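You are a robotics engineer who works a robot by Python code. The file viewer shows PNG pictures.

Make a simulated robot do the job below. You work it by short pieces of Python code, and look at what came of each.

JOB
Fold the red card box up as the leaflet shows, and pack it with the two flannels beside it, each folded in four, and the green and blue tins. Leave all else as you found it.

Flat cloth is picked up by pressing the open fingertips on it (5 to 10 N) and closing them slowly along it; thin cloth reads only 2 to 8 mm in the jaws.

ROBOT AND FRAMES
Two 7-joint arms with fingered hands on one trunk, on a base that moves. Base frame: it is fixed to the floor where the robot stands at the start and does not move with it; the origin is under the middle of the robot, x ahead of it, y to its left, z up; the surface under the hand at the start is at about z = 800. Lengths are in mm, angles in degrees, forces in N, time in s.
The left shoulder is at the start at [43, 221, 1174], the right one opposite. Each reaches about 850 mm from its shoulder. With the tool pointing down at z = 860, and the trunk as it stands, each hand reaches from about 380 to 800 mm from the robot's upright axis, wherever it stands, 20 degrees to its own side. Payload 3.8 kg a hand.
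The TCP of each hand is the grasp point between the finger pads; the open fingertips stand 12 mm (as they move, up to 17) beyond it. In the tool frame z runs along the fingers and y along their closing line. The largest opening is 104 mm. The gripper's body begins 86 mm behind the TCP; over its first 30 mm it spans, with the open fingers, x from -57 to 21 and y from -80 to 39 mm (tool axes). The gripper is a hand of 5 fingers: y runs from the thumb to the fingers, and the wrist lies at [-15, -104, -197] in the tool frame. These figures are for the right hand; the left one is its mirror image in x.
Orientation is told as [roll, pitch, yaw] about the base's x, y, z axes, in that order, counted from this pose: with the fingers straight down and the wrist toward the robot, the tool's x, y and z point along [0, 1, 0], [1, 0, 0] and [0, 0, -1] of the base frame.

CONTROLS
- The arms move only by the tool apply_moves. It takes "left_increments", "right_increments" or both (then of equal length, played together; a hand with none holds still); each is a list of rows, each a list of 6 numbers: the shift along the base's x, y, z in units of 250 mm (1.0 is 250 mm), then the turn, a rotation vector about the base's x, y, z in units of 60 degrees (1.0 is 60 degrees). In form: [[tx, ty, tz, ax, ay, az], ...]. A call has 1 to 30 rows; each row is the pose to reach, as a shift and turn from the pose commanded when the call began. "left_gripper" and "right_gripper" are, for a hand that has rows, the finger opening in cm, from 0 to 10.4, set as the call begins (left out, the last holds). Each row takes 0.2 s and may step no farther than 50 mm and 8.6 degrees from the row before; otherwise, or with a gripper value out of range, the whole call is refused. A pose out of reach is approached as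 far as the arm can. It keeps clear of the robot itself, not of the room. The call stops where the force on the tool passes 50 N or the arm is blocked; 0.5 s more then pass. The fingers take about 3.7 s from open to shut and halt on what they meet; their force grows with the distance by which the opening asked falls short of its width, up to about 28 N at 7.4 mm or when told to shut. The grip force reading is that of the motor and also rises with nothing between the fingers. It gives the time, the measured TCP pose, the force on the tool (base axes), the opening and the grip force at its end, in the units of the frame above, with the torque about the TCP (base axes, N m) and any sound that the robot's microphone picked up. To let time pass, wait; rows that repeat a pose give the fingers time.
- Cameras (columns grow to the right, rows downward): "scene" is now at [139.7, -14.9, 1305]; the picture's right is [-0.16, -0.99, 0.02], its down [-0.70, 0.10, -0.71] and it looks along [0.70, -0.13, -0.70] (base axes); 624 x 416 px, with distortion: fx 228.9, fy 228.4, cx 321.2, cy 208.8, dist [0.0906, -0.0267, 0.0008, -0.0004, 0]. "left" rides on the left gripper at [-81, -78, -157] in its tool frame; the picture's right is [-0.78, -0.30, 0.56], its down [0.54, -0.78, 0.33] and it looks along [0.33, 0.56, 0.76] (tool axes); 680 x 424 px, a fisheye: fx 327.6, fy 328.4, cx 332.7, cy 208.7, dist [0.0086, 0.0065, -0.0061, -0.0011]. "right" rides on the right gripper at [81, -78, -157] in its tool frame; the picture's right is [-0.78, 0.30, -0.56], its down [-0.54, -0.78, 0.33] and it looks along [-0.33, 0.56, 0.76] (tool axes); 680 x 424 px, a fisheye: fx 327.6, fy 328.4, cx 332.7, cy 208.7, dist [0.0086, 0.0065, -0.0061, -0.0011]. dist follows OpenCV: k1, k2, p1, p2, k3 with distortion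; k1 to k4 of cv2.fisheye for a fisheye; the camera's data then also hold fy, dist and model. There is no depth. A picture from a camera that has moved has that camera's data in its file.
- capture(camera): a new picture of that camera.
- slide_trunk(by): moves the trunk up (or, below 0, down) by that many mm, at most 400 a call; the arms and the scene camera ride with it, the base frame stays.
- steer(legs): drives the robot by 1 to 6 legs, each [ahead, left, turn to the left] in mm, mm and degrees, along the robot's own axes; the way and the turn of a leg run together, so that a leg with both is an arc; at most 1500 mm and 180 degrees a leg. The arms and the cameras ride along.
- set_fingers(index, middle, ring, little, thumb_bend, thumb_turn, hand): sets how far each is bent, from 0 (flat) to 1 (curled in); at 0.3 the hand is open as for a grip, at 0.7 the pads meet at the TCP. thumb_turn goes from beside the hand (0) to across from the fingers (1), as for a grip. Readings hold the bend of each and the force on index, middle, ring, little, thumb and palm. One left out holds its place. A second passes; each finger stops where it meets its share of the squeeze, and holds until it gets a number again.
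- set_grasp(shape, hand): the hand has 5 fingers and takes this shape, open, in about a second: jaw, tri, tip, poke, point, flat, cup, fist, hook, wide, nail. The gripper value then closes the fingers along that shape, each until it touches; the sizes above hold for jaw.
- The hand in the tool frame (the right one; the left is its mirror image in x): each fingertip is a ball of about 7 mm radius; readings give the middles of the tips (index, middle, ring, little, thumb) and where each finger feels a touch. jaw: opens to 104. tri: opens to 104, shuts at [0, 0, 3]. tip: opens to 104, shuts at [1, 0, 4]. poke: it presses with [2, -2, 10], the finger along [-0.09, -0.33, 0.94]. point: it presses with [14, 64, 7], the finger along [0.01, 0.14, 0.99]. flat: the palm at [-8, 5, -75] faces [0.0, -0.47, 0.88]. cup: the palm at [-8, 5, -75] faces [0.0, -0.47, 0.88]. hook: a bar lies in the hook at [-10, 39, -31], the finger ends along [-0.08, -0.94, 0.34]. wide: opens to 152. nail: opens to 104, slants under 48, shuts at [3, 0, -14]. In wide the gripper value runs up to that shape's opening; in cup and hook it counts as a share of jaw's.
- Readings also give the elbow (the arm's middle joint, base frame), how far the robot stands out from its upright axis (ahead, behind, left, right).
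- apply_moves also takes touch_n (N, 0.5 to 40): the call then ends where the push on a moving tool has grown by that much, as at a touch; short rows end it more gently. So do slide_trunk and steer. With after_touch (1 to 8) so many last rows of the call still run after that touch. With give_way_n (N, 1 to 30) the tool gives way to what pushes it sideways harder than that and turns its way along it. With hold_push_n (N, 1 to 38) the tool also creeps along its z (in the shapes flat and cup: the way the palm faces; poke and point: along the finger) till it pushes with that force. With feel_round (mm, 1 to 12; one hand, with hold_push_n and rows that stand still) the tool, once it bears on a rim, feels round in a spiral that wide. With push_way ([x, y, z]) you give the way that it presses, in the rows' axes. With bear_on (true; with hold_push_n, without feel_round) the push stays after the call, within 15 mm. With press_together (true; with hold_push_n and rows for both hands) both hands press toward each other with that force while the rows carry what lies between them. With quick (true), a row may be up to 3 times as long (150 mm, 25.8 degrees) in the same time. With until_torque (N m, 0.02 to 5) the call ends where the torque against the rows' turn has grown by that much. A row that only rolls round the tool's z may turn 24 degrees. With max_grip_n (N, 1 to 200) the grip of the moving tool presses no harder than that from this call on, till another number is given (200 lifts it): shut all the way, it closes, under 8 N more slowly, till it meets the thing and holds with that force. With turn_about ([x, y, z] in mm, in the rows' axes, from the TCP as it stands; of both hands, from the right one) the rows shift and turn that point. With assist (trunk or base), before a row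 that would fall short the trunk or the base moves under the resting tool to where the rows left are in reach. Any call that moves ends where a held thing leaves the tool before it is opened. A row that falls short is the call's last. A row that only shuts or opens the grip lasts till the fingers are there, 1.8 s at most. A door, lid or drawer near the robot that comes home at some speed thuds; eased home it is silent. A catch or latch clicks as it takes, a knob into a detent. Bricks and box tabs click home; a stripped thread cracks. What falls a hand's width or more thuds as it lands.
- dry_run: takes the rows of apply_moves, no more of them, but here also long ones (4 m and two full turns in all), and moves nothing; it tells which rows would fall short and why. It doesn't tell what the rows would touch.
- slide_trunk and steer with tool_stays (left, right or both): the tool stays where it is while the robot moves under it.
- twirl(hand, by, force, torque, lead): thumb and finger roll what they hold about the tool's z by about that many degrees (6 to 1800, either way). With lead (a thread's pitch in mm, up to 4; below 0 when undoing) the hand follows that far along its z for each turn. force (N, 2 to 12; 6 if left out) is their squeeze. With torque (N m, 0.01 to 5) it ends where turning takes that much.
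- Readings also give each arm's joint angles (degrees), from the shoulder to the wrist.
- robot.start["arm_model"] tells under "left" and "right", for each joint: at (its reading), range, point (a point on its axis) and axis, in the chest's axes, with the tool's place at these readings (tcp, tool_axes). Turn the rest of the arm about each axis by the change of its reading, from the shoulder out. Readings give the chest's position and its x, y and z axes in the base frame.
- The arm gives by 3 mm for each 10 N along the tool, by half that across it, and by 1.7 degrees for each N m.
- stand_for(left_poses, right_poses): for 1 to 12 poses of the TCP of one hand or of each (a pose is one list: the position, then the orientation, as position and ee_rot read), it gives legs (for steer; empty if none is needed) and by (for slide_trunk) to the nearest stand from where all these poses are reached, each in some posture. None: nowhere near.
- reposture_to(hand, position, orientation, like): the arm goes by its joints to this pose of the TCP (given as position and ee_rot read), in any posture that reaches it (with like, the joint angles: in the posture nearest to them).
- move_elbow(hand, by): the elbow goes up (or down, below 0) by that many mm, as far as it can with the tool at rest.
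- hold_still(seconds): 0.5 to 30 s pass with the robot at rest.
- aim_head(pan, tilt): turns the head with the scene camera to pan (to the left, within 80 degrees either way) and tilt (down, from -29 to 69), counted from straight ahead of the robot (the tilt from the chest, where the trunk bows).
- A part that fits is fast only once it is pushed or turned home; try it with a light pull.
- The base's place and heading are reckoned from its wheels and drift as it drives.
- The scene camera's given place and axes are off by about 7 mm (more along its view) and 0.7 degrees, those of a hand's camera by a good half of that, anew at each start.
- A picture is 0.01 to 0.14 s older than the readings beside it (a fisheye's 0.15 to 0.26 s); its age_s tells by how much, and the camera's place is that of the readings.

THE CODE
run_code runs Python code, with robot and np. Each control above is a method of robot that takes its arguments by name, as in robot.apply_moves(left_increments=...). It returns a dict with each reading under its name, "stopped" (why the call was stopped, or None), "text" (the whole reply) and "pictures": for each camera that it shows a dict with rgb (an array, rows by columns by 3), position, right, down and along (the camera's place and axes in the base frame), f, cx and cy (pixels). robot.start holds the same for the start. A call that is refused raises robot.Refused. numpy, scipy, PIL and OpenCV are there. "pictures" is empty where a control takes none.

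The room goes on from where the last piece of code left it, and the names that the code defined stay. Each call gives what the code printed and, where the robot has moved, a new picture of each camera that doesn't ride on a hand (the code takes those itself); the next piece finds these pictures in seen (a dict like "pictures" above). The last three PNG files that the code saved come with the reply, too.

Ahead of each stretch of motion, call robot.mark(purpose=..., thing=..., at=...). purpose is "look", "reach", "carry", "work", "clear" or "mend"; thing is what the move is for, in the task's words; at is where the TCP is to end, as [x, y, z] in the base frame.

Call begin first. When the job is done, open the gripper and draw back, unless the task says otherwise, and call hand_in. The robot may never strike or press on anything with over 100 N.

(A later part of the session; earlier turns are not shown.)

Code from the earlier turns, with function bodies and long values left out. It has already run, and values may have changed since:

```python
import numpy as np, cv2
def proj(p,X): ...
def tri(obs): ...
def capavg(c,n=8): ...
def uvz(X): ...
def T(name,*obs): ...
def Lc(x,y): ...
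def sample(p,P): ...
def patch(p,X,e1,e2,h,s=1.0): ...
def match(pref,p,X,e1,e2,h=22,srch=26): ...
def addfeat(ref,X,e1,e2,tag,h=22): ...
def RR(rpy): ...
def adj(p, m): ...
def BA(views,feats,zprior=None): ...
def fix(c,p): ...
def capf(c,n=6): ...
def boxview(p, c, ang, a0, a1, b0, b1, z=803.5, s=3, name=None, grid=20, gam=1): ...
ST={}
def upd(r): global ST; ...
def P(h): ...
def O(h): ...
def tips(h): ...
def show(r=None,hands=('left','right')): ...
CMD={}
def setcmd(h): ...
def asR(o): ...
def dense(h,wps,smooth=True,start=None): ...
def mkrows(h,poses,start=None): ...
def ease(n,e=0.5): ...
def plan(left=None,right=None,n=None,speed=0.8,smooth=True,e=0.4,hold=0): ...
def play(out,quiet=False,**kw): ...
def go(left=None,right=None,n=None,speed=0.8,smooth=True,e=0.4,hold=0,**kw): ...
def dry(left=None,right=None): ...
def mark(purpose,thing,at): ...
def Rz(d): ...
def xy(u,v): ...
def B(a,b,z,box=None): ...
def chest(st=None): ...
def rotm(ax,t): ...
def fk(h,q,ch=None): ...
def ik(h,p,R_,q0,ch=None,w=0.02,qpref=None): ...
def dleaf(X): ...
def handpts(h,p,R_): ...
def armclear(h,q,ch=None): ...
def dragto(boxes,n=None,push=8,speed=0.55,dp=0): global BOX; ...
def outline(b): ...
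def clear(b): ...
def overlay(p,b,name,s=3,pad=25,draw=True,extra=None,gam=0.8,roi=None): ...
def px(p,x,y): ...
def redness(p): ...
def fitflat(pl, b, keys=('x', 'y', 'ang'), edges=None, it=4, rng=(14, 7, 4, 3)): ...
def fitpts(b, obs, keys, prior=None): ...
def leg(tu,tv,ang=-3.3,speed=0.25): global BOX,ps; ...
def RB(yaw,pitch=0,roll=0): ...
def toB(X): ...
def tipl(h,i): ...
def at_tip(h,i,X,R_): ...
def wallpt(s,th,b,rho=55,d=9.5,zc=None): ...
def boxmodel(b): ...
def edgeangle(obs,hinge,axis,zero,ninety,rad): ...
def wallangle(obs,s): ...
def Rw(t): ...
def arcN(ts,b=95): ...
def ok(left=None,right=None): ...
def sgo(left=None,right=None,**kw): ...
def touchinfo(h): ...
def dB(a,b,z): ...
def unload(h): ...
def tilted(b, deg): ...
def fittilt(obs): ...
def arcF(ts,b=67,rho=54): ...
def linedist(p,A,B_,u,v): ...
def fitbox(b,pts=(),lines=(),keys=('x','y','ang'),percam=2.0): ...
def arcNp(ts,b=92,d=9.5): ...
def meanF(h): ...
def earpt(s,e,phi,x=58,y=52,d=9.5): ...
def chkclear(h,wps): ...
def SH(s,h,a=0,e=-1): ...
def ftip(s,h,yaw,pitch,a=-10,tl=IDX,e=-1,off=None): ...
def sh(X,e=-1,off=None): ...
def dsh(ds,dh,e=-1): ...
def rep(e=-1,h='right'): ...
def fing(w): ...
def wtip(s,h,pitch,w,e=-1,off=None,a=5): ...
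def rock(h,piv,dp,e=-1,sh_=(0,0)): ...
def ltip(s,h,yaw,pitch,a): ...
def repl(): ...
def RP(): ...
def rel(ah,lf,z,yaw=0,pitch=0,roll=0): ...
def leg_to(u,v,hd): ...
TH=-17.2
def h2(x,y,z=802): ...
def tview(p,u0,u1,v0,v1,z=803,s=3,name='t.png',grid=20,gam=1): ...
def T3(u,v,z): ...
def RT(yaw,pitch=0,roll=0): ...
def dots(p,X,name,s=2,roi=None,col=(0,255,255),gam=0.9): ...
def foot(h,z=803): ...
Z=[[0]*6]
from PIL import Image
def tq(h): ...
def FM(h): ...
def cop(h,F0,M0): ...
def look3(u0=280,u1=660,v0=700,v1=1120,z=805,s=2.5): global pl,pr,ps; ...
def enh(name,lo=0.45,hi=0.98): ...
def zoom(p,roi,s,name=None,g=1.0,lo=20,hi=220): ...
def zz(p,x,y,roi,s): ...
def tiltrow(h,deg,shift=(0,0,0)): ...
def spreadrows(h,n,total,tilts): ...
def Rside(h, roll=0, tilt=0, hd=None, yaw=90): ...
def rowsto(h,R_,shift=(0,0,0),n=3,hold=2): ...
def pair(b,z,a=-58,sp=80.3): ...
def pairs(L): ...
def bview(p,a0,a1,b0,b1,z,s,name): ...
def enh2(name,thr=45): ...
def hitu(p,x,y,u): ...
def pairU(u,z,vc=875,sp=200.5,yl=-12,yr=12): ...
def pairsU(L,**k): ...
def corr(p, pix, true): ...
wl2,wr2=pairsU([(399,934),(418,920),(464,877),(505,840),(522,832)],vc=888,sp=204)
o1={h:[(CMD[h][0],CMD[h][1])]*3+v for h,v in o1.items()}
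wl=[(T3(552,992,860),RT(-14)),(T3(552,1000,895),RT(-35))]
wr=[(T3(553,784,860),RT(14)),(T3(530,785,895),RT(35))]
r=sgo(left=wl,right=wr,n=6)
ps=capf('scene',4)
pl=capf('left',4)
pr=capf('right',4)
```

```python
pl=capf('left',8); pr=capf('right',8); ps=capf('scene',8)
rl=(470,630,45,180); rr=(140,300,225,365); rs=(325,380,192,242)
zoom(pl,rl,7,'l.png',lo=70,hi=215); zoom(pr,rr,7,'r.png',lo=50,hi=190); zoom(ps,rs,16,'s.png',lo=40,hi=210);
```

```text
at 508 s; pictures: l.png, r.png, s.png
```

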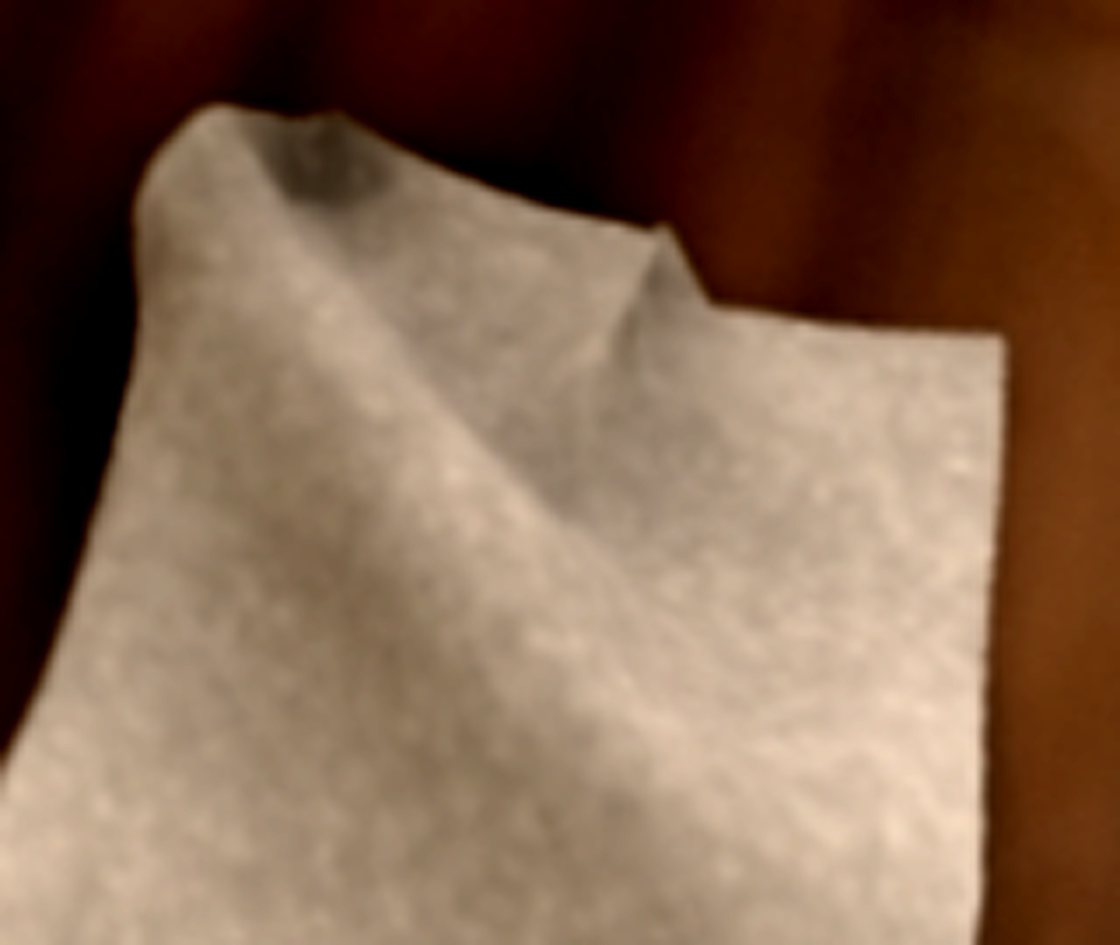

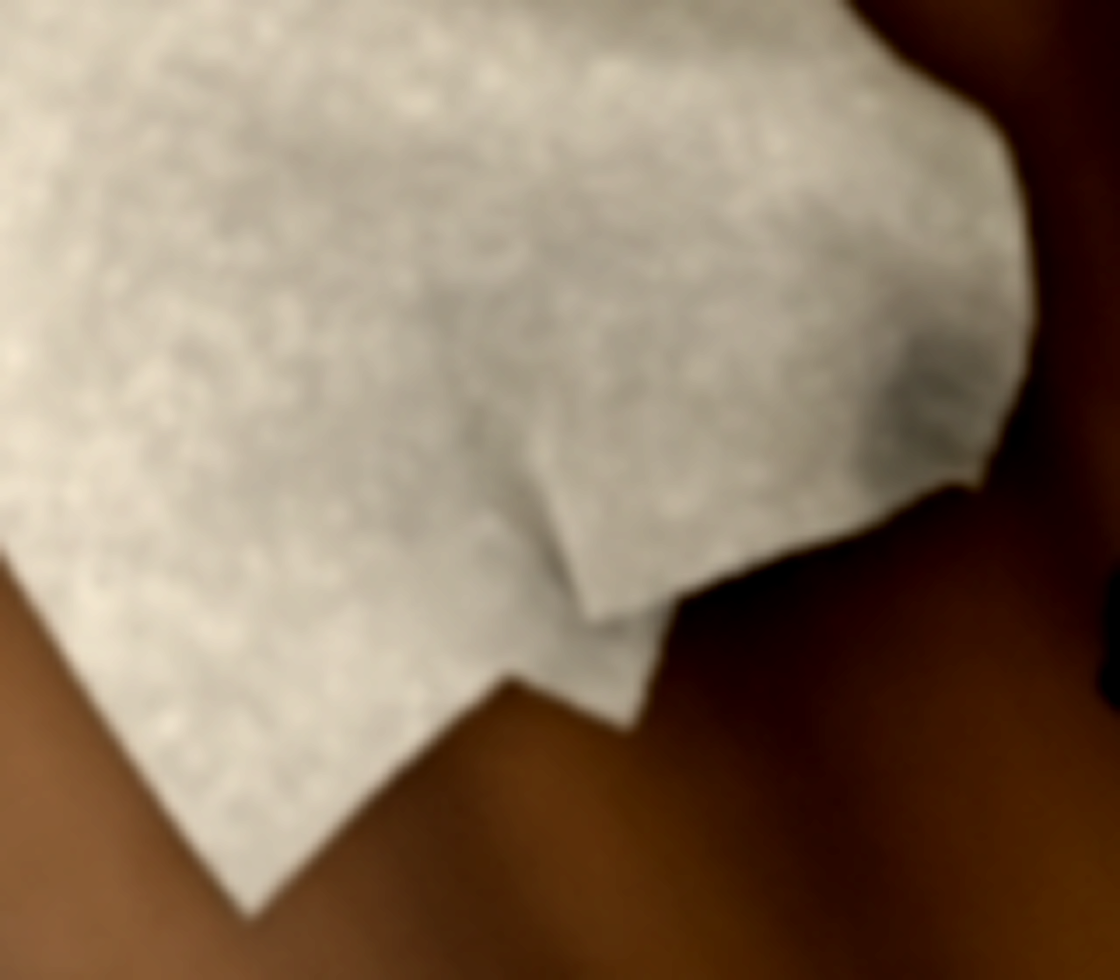

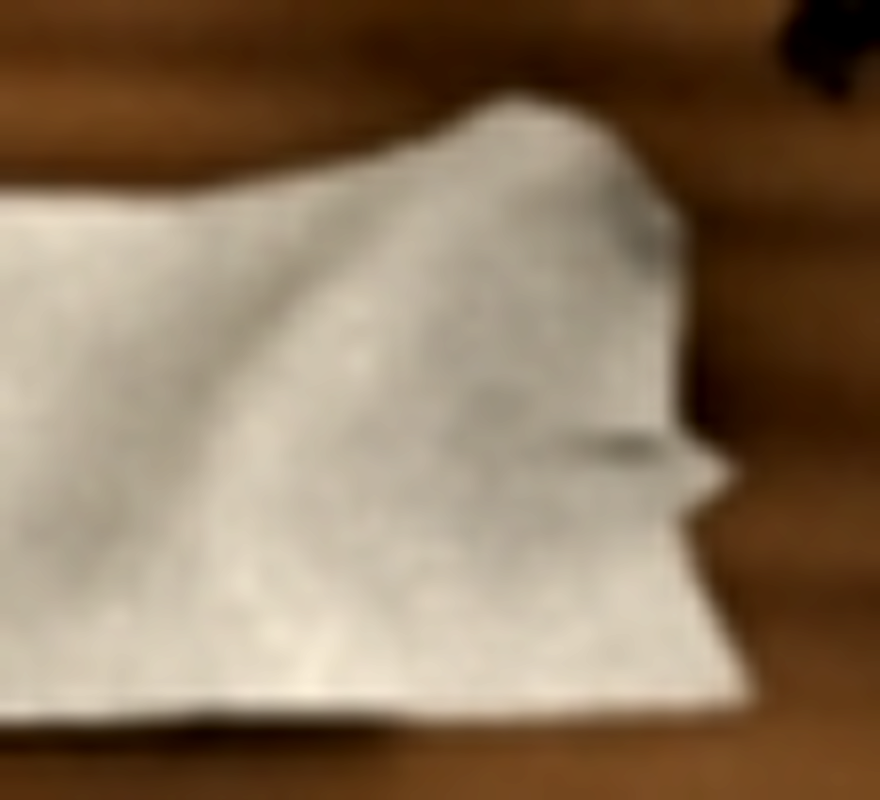

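```python
for nm,obs in (('top corner',[zz(pl,1006,336,rl,7),zz(pr,250,920,rr,7),zz(ps,755,700,rs,16)]),
               ('A L+R',[zz(pl,665,225,rl,7),zz(pr,590,620,rr,7)]),('B L+R',[zz(pl,665,225,rl,7),zz(pr,632,728,rr,7)]),
               ('B R+S',[zz(pr,632,728,rr,7),zz(ps,738,472,rs,16)]),('notch',[zz(pl,712,300,rl,7),zz(pr,512,680,rr,7),zz(ps,682,515,rs,16)]),
               ('spine end',[zz(pl,338,112,rl,7),zz(pr,975,488,rr,7),zz(ps,685,225,rs,16)]),('bump',[zz(pl,215,105,rl,7),zz(pr,1032,330,rr,7)]),('bump2',[zz(pl,138,200,rl,7),zz(pr,995,125,rr,7),zz(ps,510,98,rs,16)])):
    X,e=tri(obs); print(nm,uvz(X),e)
print('left corner',uvz(tri([(pl,1001/2,758/2),(pr,147/2,144/2)])[0]),'left spine end',uvz(tri([(pl,789/2,569/2),(pr,380/2,124/2)])[0]))
```

```text
top corner [438.5 772.4 801.4] [array([-1.4, -2.7]), array([-1.2, -1. ]), array([-0.2,  0.6])]
A L+R [482.9 783.6 816.3] [array([-1.1, -0.6]), array([-1.4,  0.5])]
B L+R [485.8 769.4 799.4] [array([-1.1, -0.6]), array([-1.4,  0.5])]
B R+S [485.2 769.8 805.9] [array([0.1, 0.4]), array([-0.1, -0. ])]
notch [476.9 780.4 801.9] [array([-0.7, -1.8]), array([ 0. , -0.1]), array([-0.4,  0.5])]
spine end [528.8 776.1 818.8] [array([-1.6, -2.1]), array([-0.9,  0. ]), array([-0.3,  0.6])]
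bump [539.4 788.8 828.5] [array([-0.4, -0.2]), array([-0.5,  0.2])]
bump2 [543.  809.4 835.8] [array([-1.3, -2.7]), array([0.3, 1.3]), array([-0.9,  0.6])]
left corner [ 439.5 1023.   802.3] left spine end [546.2 999.8 816.2]
at 508 s; pictures: none, as the robot has not moved
```

```python
RRt=RT(0,-3.0)
tl_=np.array([0.3,-25.2,3.5])
pc=T3(485,774.5,822)-RRt@tl_
print(uvz(pc))
mark('mend','grey flannel: stroke out the lagging lower corner',pc)
wr=[(pc+[0,0,28],RRt),(pc,RRt)]
chkclear('right',wr)
r=sgo(right=wr,n=7,right_gripper=3.4,quiet=True); print(r['stopped'],np.array([uvz(t) for t in tips('right')]))
F0r,M0r=FM('right')
pl=capf('left',4); pr=capf('right',4); ps=capf('scene',4)
rl=(470,630,45,180); rr=(250,410,190,340); rs=(335,390,192,242)
zoom(pl,rl,7,'l.png',lo=20,hi=215); zoom(pr,rr,7,'r.png',lo=10,hi=190); zoom(ps,rs,16,'s.png',lo=20,hi=210);
```

```text
[510.  774.2 826.8]
leaflet clearance [(113, 145), (116, 138)]
None [[533.7 780.6 824.6]
 [534.4 763.  824.4]
 [535.  746.7 828.2]
 [536.1 731.4 840.5]
 [484.7 774.1 822.7]]
at 510 s; pictures: scene, l.png, r.png, s.png
```

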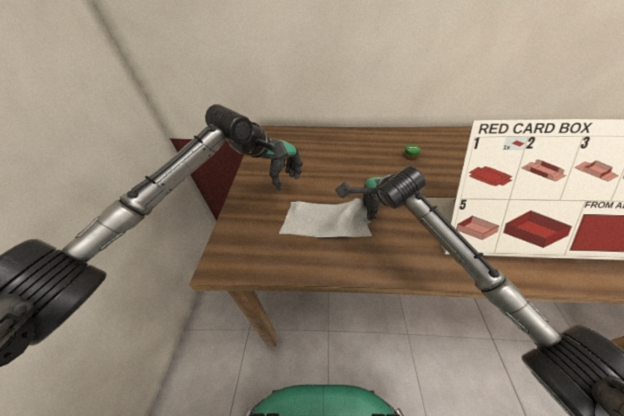

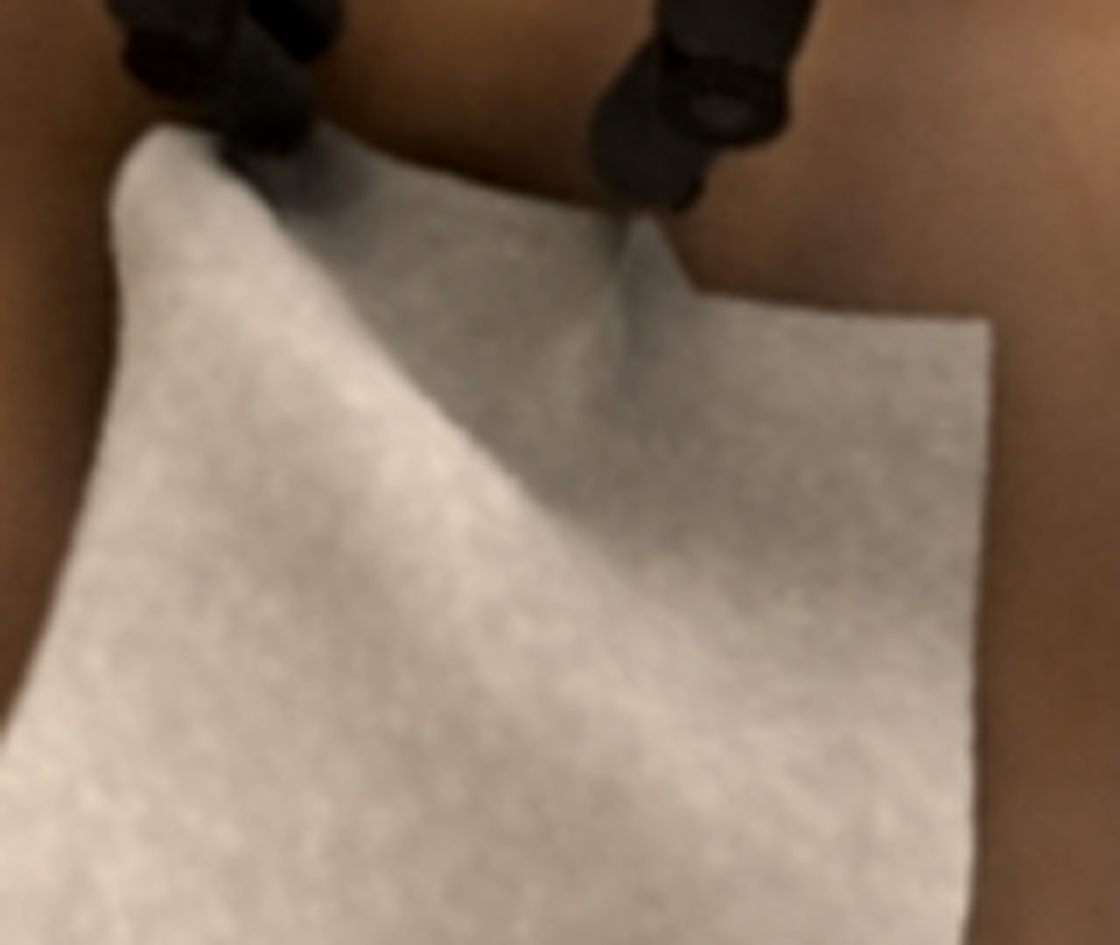

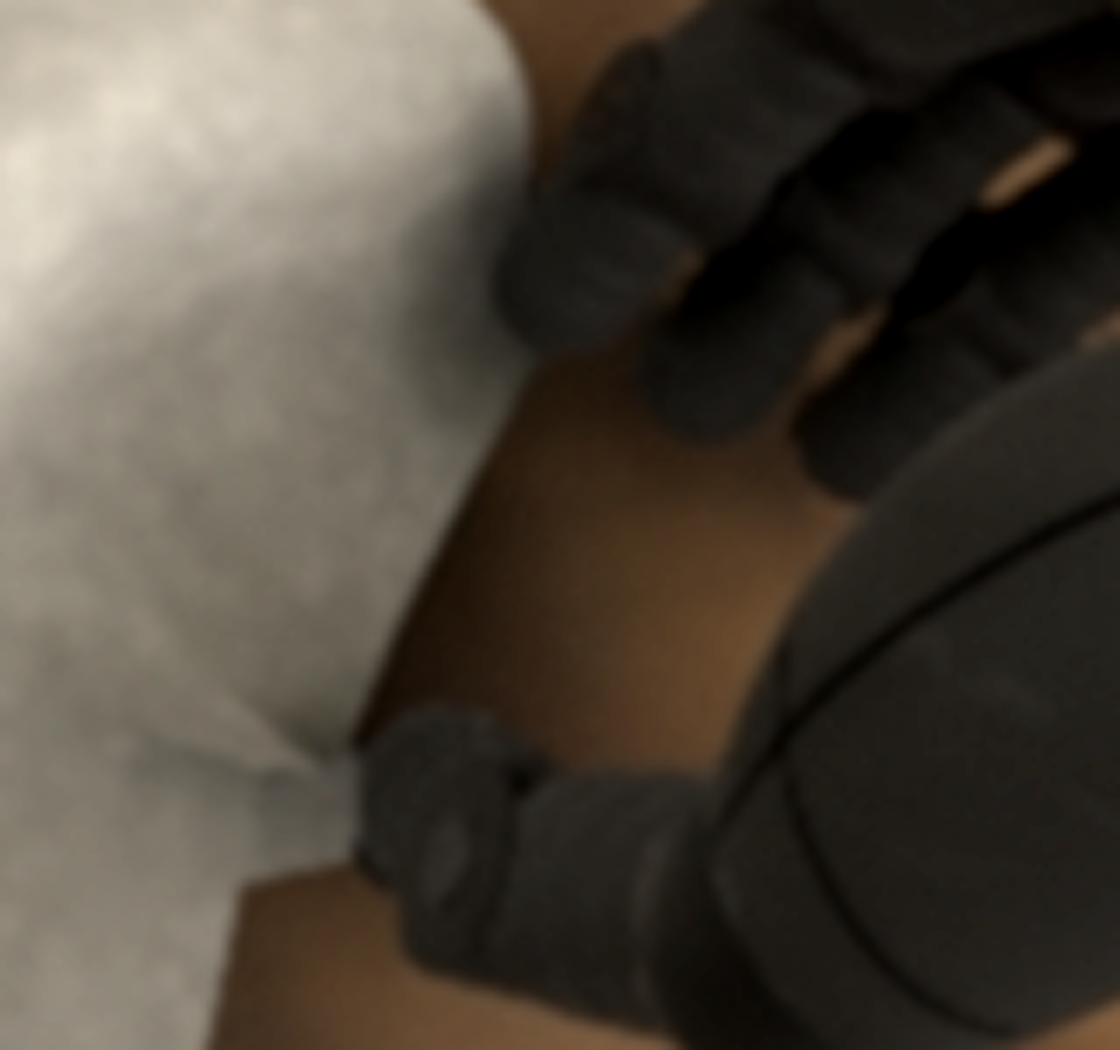

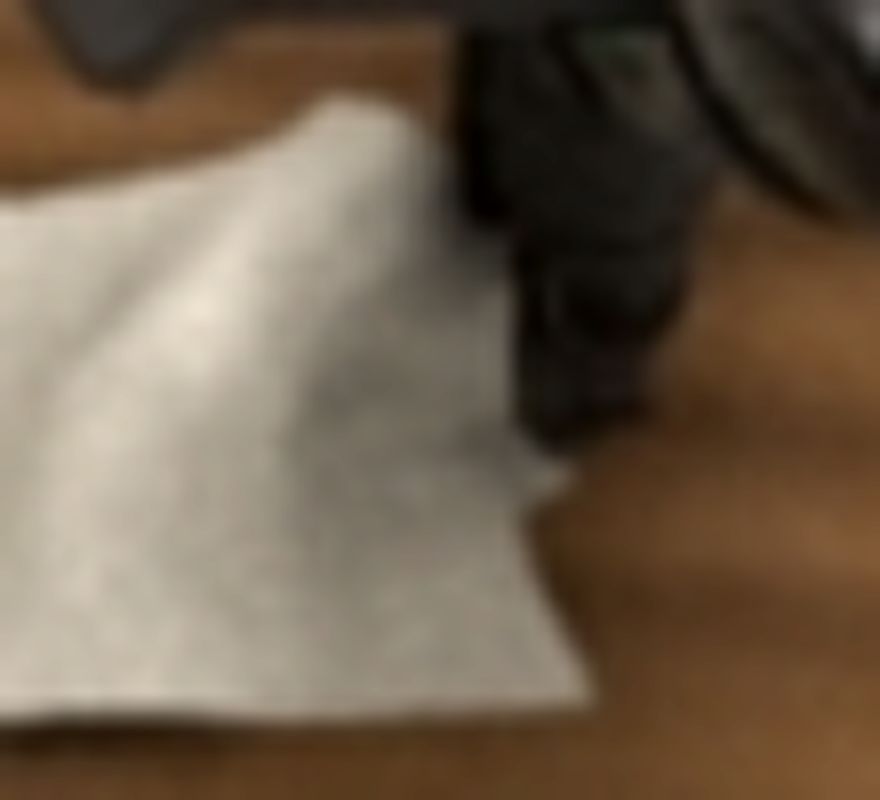

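```python
r=sgo(right=[(T3(510,775,818.5),RRt)],n=2,quiet=True)
r=upd(robot.apply_moves(right_increments=Z*4,hold_push_n=3)); setcmd('right')
c=cop('right',F0r,M0r); print(r['stopped'],c,ST['right_finger forces'],np.array([uvz(t) for t in tips('right')]))
pl=capf('left',2); zoom(pl,rl,7,'a.png',lo=20,hi=215)
if c[2]<8 and c[0][2]<-1.5:
    r=upd(robot.apply_moves(right_increments=spreadrows('right',9,-24,[0,0.8,1.4]),right_gripper=8.2,hold_push_n=3)); setcmd('right')
    print(r['stopped'],cop('right',F0r,M0r),np.array([uvz(t) for t in tips('right')]))
    pl=capf('left',4); pr=capf('right',4); ps=capf('scene',4)
    zoom(pl,(470,680,45,200),6,'l.png',lo=20,hi=215); zoom(pr,(150,420,170,424),4,'r.png',lo=10,hi=190);
```

```text
None (array([-0.2, -0.1, -4. ]), np.float64(-1.0), np.float64(-30.6)) [0.1, 0.1, 0.1, 0.0, 0.0, 0.0] [[534.2 781.8 814.4]
 [534.9 764.2 814.2]
 [535.4 747.9 818. ]
 [536.6 732.6 830.3]
 [485.2 775.3 812.5]]
None (array([ 0. ,  0.9, -2.5]), np.float64(0.9), np.float64(-54.9)) [[527.1 780.9 812.4]
 [526.6 764.2 812.7]
 [524.  748.8 815.8]
 [524.2 732.2 829. ]
 [446.7 775.8 811.6]]
at 515 s; pictures: scene, a.png, l.png, r.png
```

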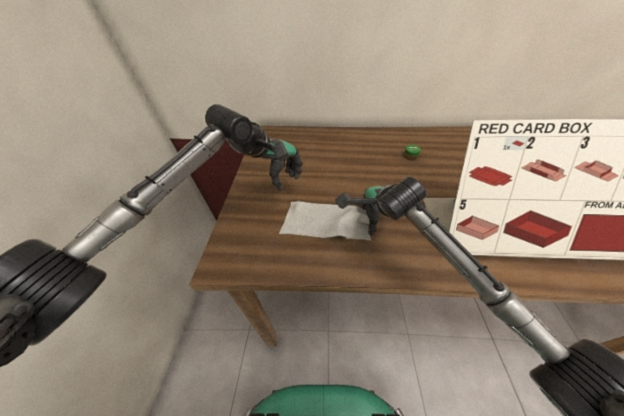

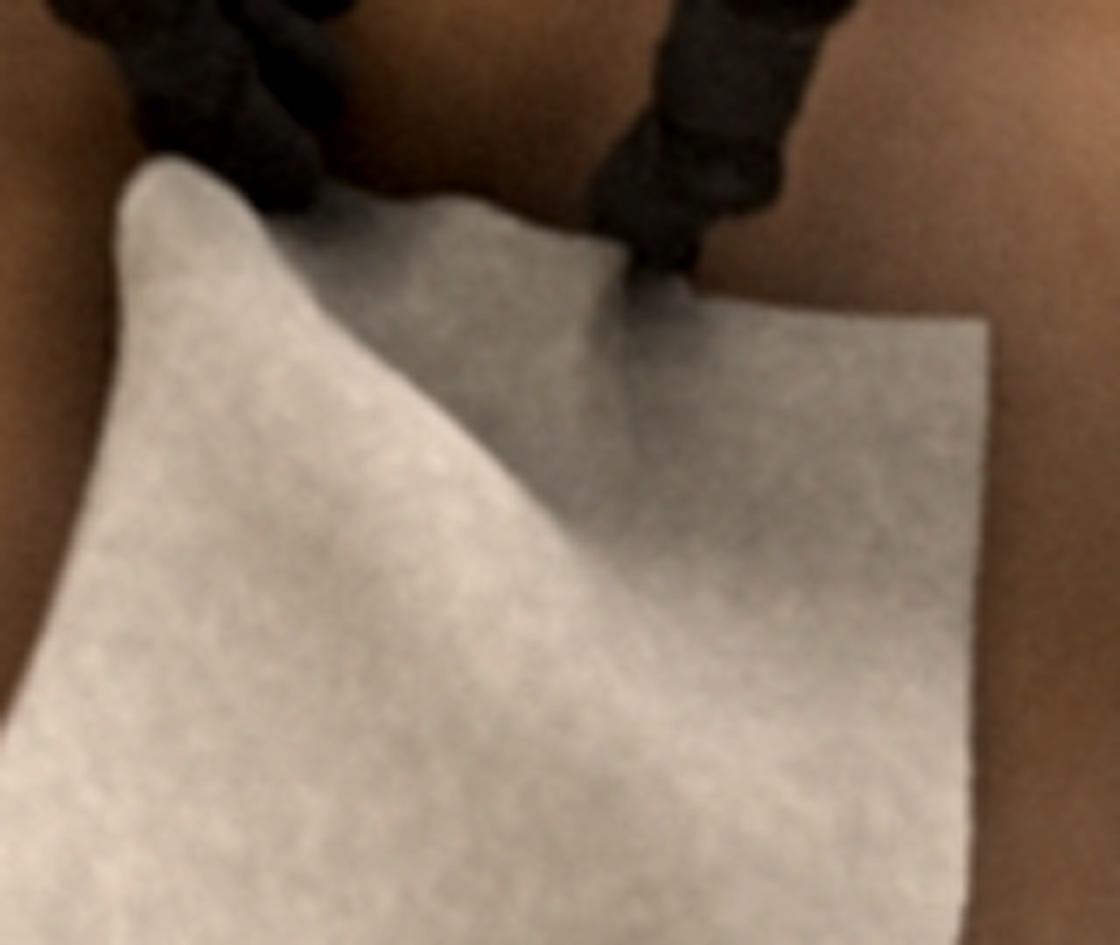

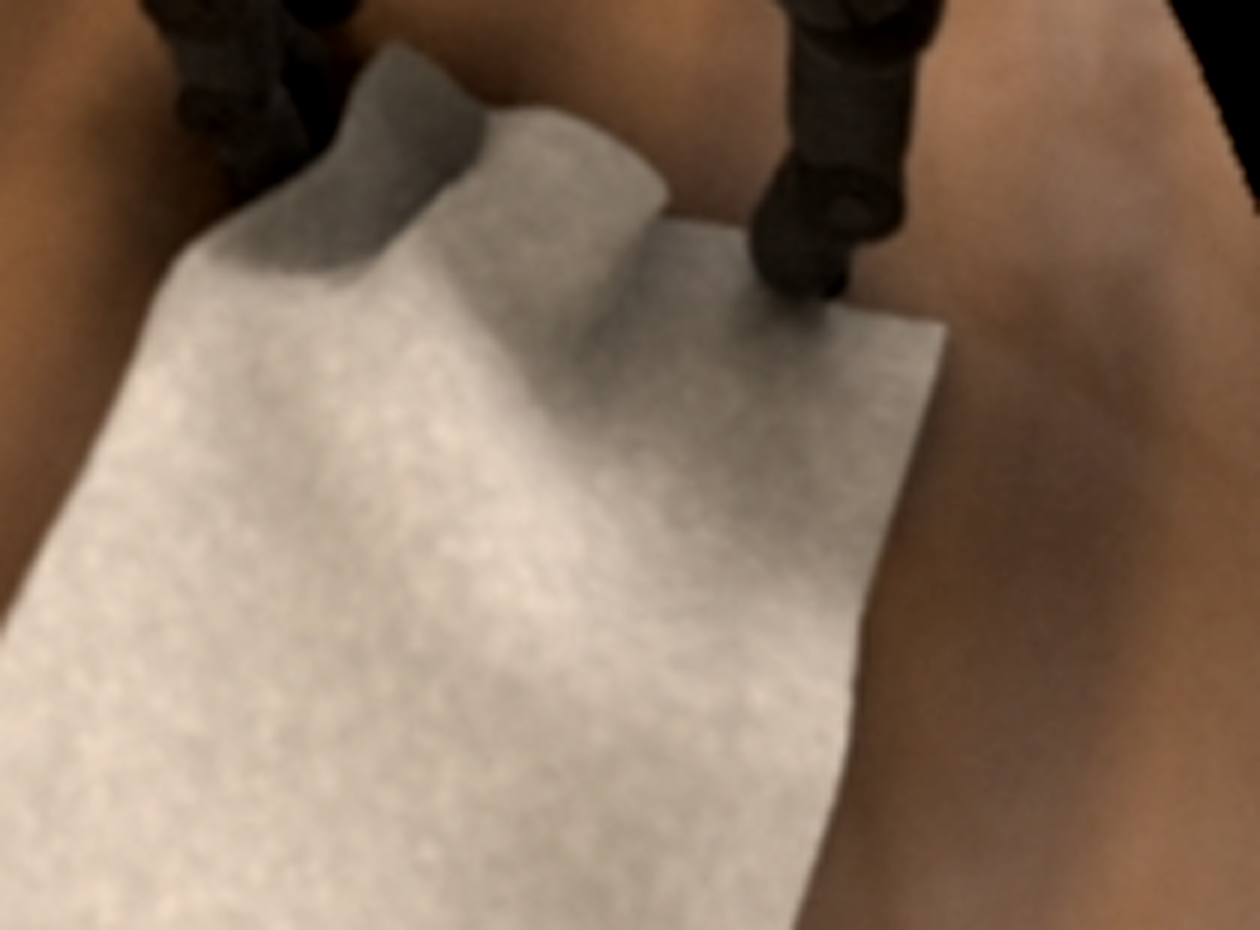

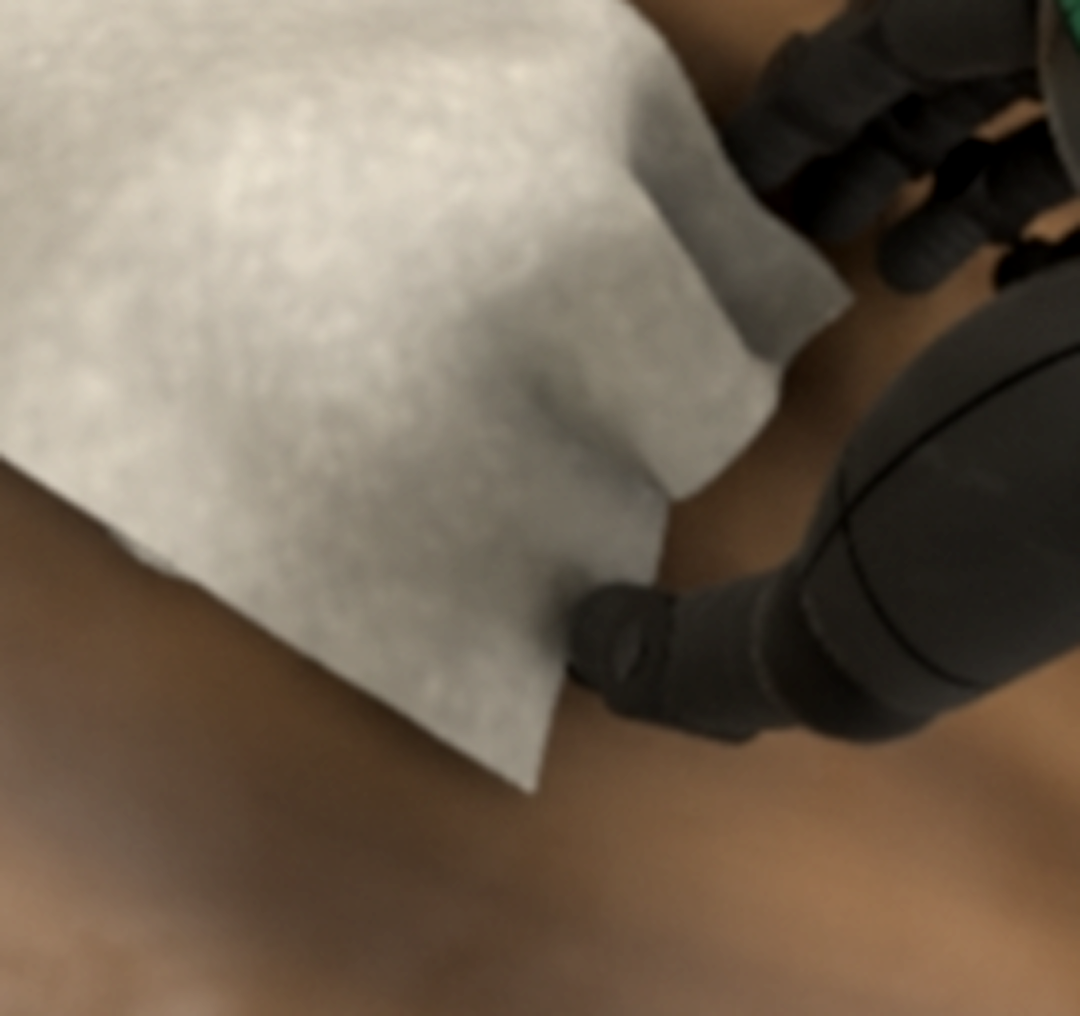

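```python
unload('right'); pR=uvz(P('right'))
r=sgo(right=[(T3(pR[0],pR[1],840),O('right')),(T3(478,778,862),RT(0,-1))],n=5,quiet=True)
pl=capf('left',6); pr=capf('right',6); ps=capf('scene',6)
rl=(470,680,45,200); rr=(150,420,150,400)
zoom(pl,rl,6,'l.png',lo=50,hi=215); zoom(pr,rr,4,'r.png',lo=30,hi=190); tview(ps,380,620,720,1060,z=804,s=3,name='t.png',grid=20)
```

```text
at 516 s; pictures: scene, l.png, r.png, t.png
```

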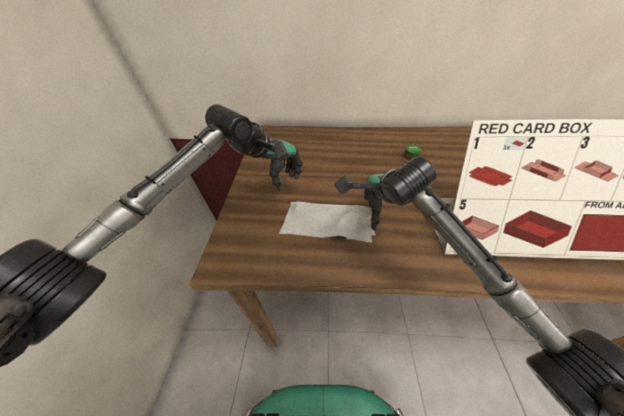

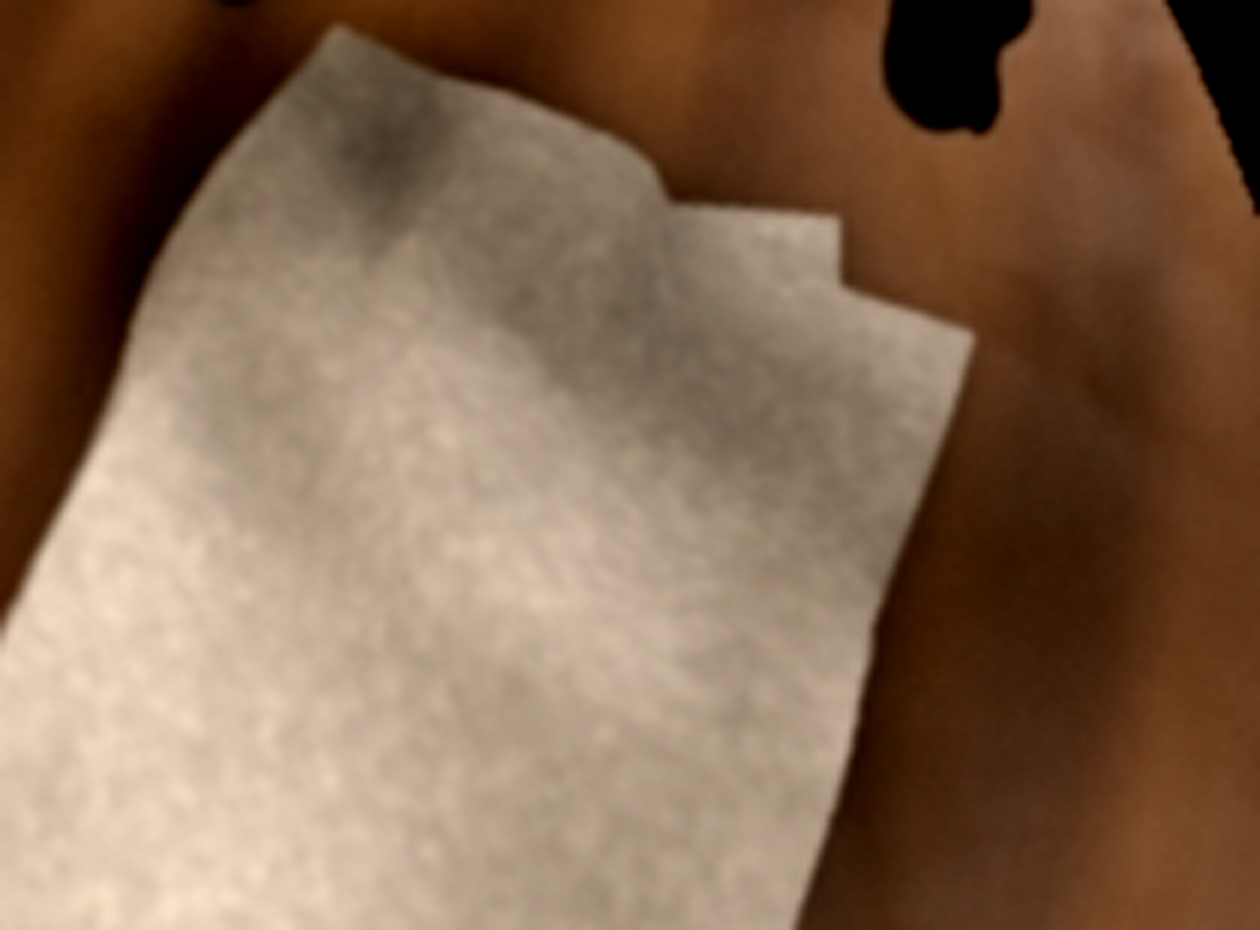

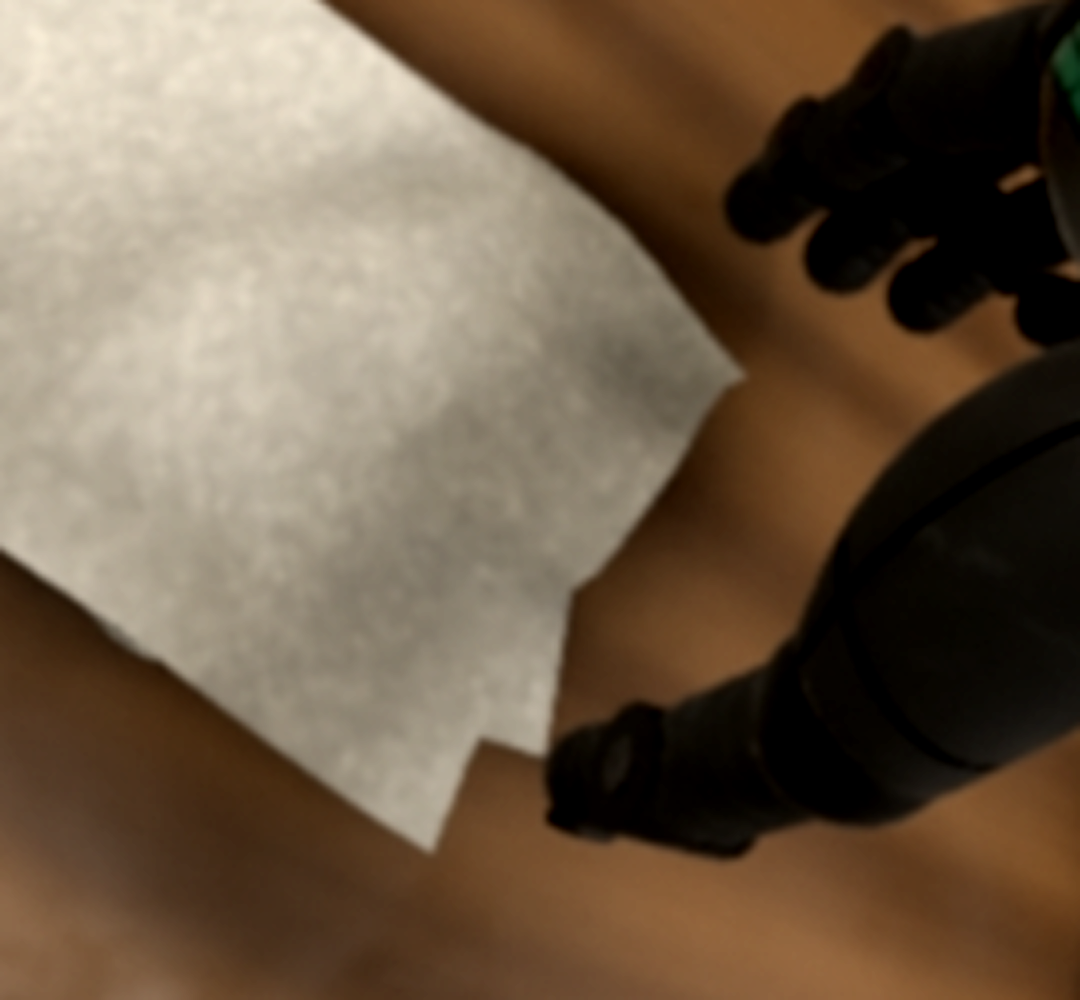

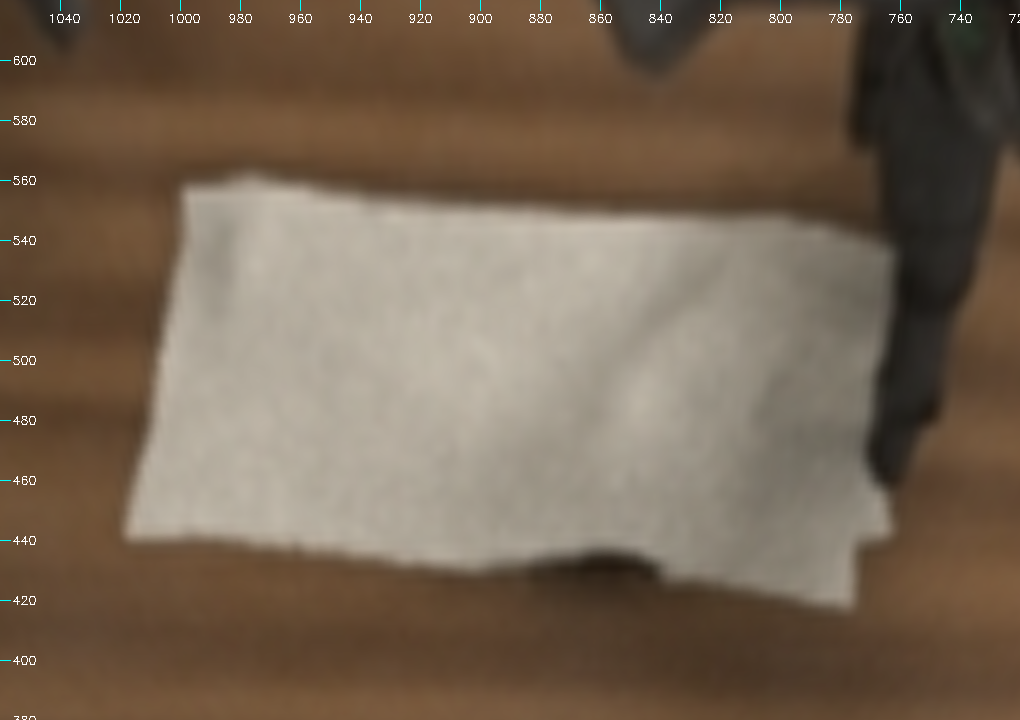

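```python
hd2=TH-7
RN=Rside('right',4,-1.4,hd=hd2,yaw=92); RF=Rside('left',0.5,0.2,hd=hd2,yaw=85)
wl=[(T3(545,965,885),Rside('left',0,0,hd=hd2,yaw=65)),(T3(535,905,858),RF),(T3(531,882,836),RF),(T3(530,882,823),RF)]
wr=[(T3(448,810,872),Rside('right',3,0,hd=hd2,yaw=55)),(T3(440,865,858),Rside('right',6,-1,hd=hd2,yaw=90)),(T3(446,892,838),RN),(T3(447,892,824),RN)]
chkclear('right',wr)
mark('reach','grey flannel: middle line for the second fold',wr[-1][0])
assert ok(wl,wr)
o=plan(wl,wr,speed=0.85); print(len(o['left']))
for (a,Ra),(b,Rb) in zip(o['left'],o['right']): print(uvz(a),uvz(b),round(np.degrees(np.arctan2(Ra[1,1],Ra[0,1]))-TH),round(np.degrees(np.arctan2(Rb[1,1],Rb[0,1]))-TH))
```

```text
leaflet clearance [(117, 139), (119, 131), (132, 133), (130, 130)]
14
[551.9 999.7 894.9] [474.3 778.9 864.3] -38 4
[551.7 998.4 894.6] [470.1 780.6 866.5] -42 10
[551.2 995.9 894. ] [465.5 783.5 868.5] -46 16
[550.3 992.  892.9] [460.8 787.6 870.1] -51 23
[549.2 986.5 891.4] [456.2 793.1 871.2] -56 30
[547.9 979.7 889.5] [452.1 799.8 871.8] -62 38
[546.3 971.9 887.1] [448.8 807.6 872. ] -67 46
[544.7 963.3 884.5] [446.3 816.  871.7] -73 54
[542.5 950.6 880. ] [444.4 825.2 870.2] -79 61
[539.9 934.3 873.3] [442.9 835.7 867.5] -84 69
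[537.1 917.3 865. ] [441.6 848.  863.7] -89 76
[534.4 901.  855.6] [440.3 861.5 859.2] -92 82
[531.6 883.2 840.1] [443.8 885.9 846.7] -92 84
[530. 882. 823.] [447. 892. 824.] -92 85
at 516 s; pictures: scene
```

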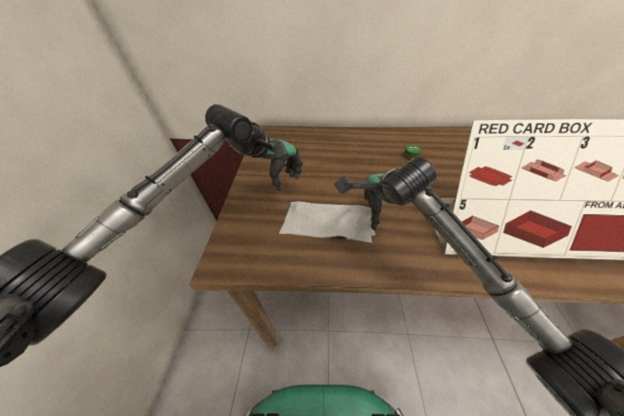

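```python
wl=[(T3(548,968,885),Rside('left',0,0,hd=hd2,yaw=65)),(T3(538,905,858),RF),(T3(532,882,838),RF),(T3(530,882,820),RF)]
wr=[(T3(436,808,872),Rside('right',4,0,hd=hd2,yaw=58)),(T3(432,868,858),Rside('right',7,-1,hd=hd2,yaw=92)),(T3(444,892,840),RN),(T3(447,892,822),RN)]
r=sgo(left=wl,right=wr,n=17,left_gripper=4.5,right_gripper=4.5,quiet=True); assert not r['stopped'],r['stopped']
F0l,M0l=FM('left'); F0r,M0r=FM('right'); print(F0l,F0r)
r=upd(robot.apply_moves(left_increments=Z*6,right_increments=Z*6,hold_push_n=8)); setcmd('left'); setcmd('right'); show()
print(cop('left',F0l,M0l),cop('right',F0r,M0r))
for h in('left','right'): print(np.array([uvz(t) for t in tips(h)]))
ps=capf('scene',3); pl=capf('left',2); pr=capf('right',2)
zoom(ps,(240,420,110,260),5,'s.png',g=0.8,lo=0,hi=230); zoom(pr,(150,500,100,424),3,'r.png',g=0.8,lo=0); zoom(pl,(250,620,150,424),3,'l.png',g=0.8,lo=0);
```

```text
[ 0.1  0.5 -0.3] [-0.2 -0.1  0.3]
t 521.7 stopped: None | base [215.3, 868.6, -16.5] chest [217.1, 865.3, 1178.6]
  left [766.7, 685.2, 814.8] [0.4, -0.3, -108.8] F [0.6, 1.1, 6.8] w 45.5 jaw ff [0.2, 0.0, 0.0, 0.0, 0.0, 0.0] elb [568.2, 997.3, 1034.0] q [64.1, 5.3, -49.1, 45.7, 76.4, -74.2, -69.1]
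  right [691.1, 720.2, 818.8] [-4.5, -1.5, 67.8] F [-1.1, -0.8, 9.1] w 43.7 jaw ff [0.0, 0.0, 0.0, 0.0, 0.1, 0.0] elb [345.8, 501.9, 966.1] q [43.7, 22.0, -44.2, 88.8, 64.5, -71.5, -46.3]
   > left_mean force: [0.54, 0.94, 4.61]
   > right_mean force: [-0.51, -0.51, 5.64]
   > left joints allow a turn about the tool's z of: [10.0, -90.0]
   > right joints allow a turn about the tool's z of: [140.0, -80.0]
(array([ 0.3, -0.7, -7.1]), np.float64(-3.2), np.float64(-2.5)) (array([-0.1, -0.8, -8.8]), np.float64(1.4), np.float64(-8.0))
[[523.5 852.3 810.4]
 [540.4 851.6 810.7]
 [555.9 851.  815. ]
 [571.5 848.  827.2]
 [530.7 912.3 811.9]]
[[444.  922.5 814.5]
 [461.1 921.8 816.2]
 [477.3 920.1 821.8]
 [491.1 920.  834.7]
 [445.  861.7 815.1]]
at 522 s; pictures: scene, s.png, r.png, l.png
```

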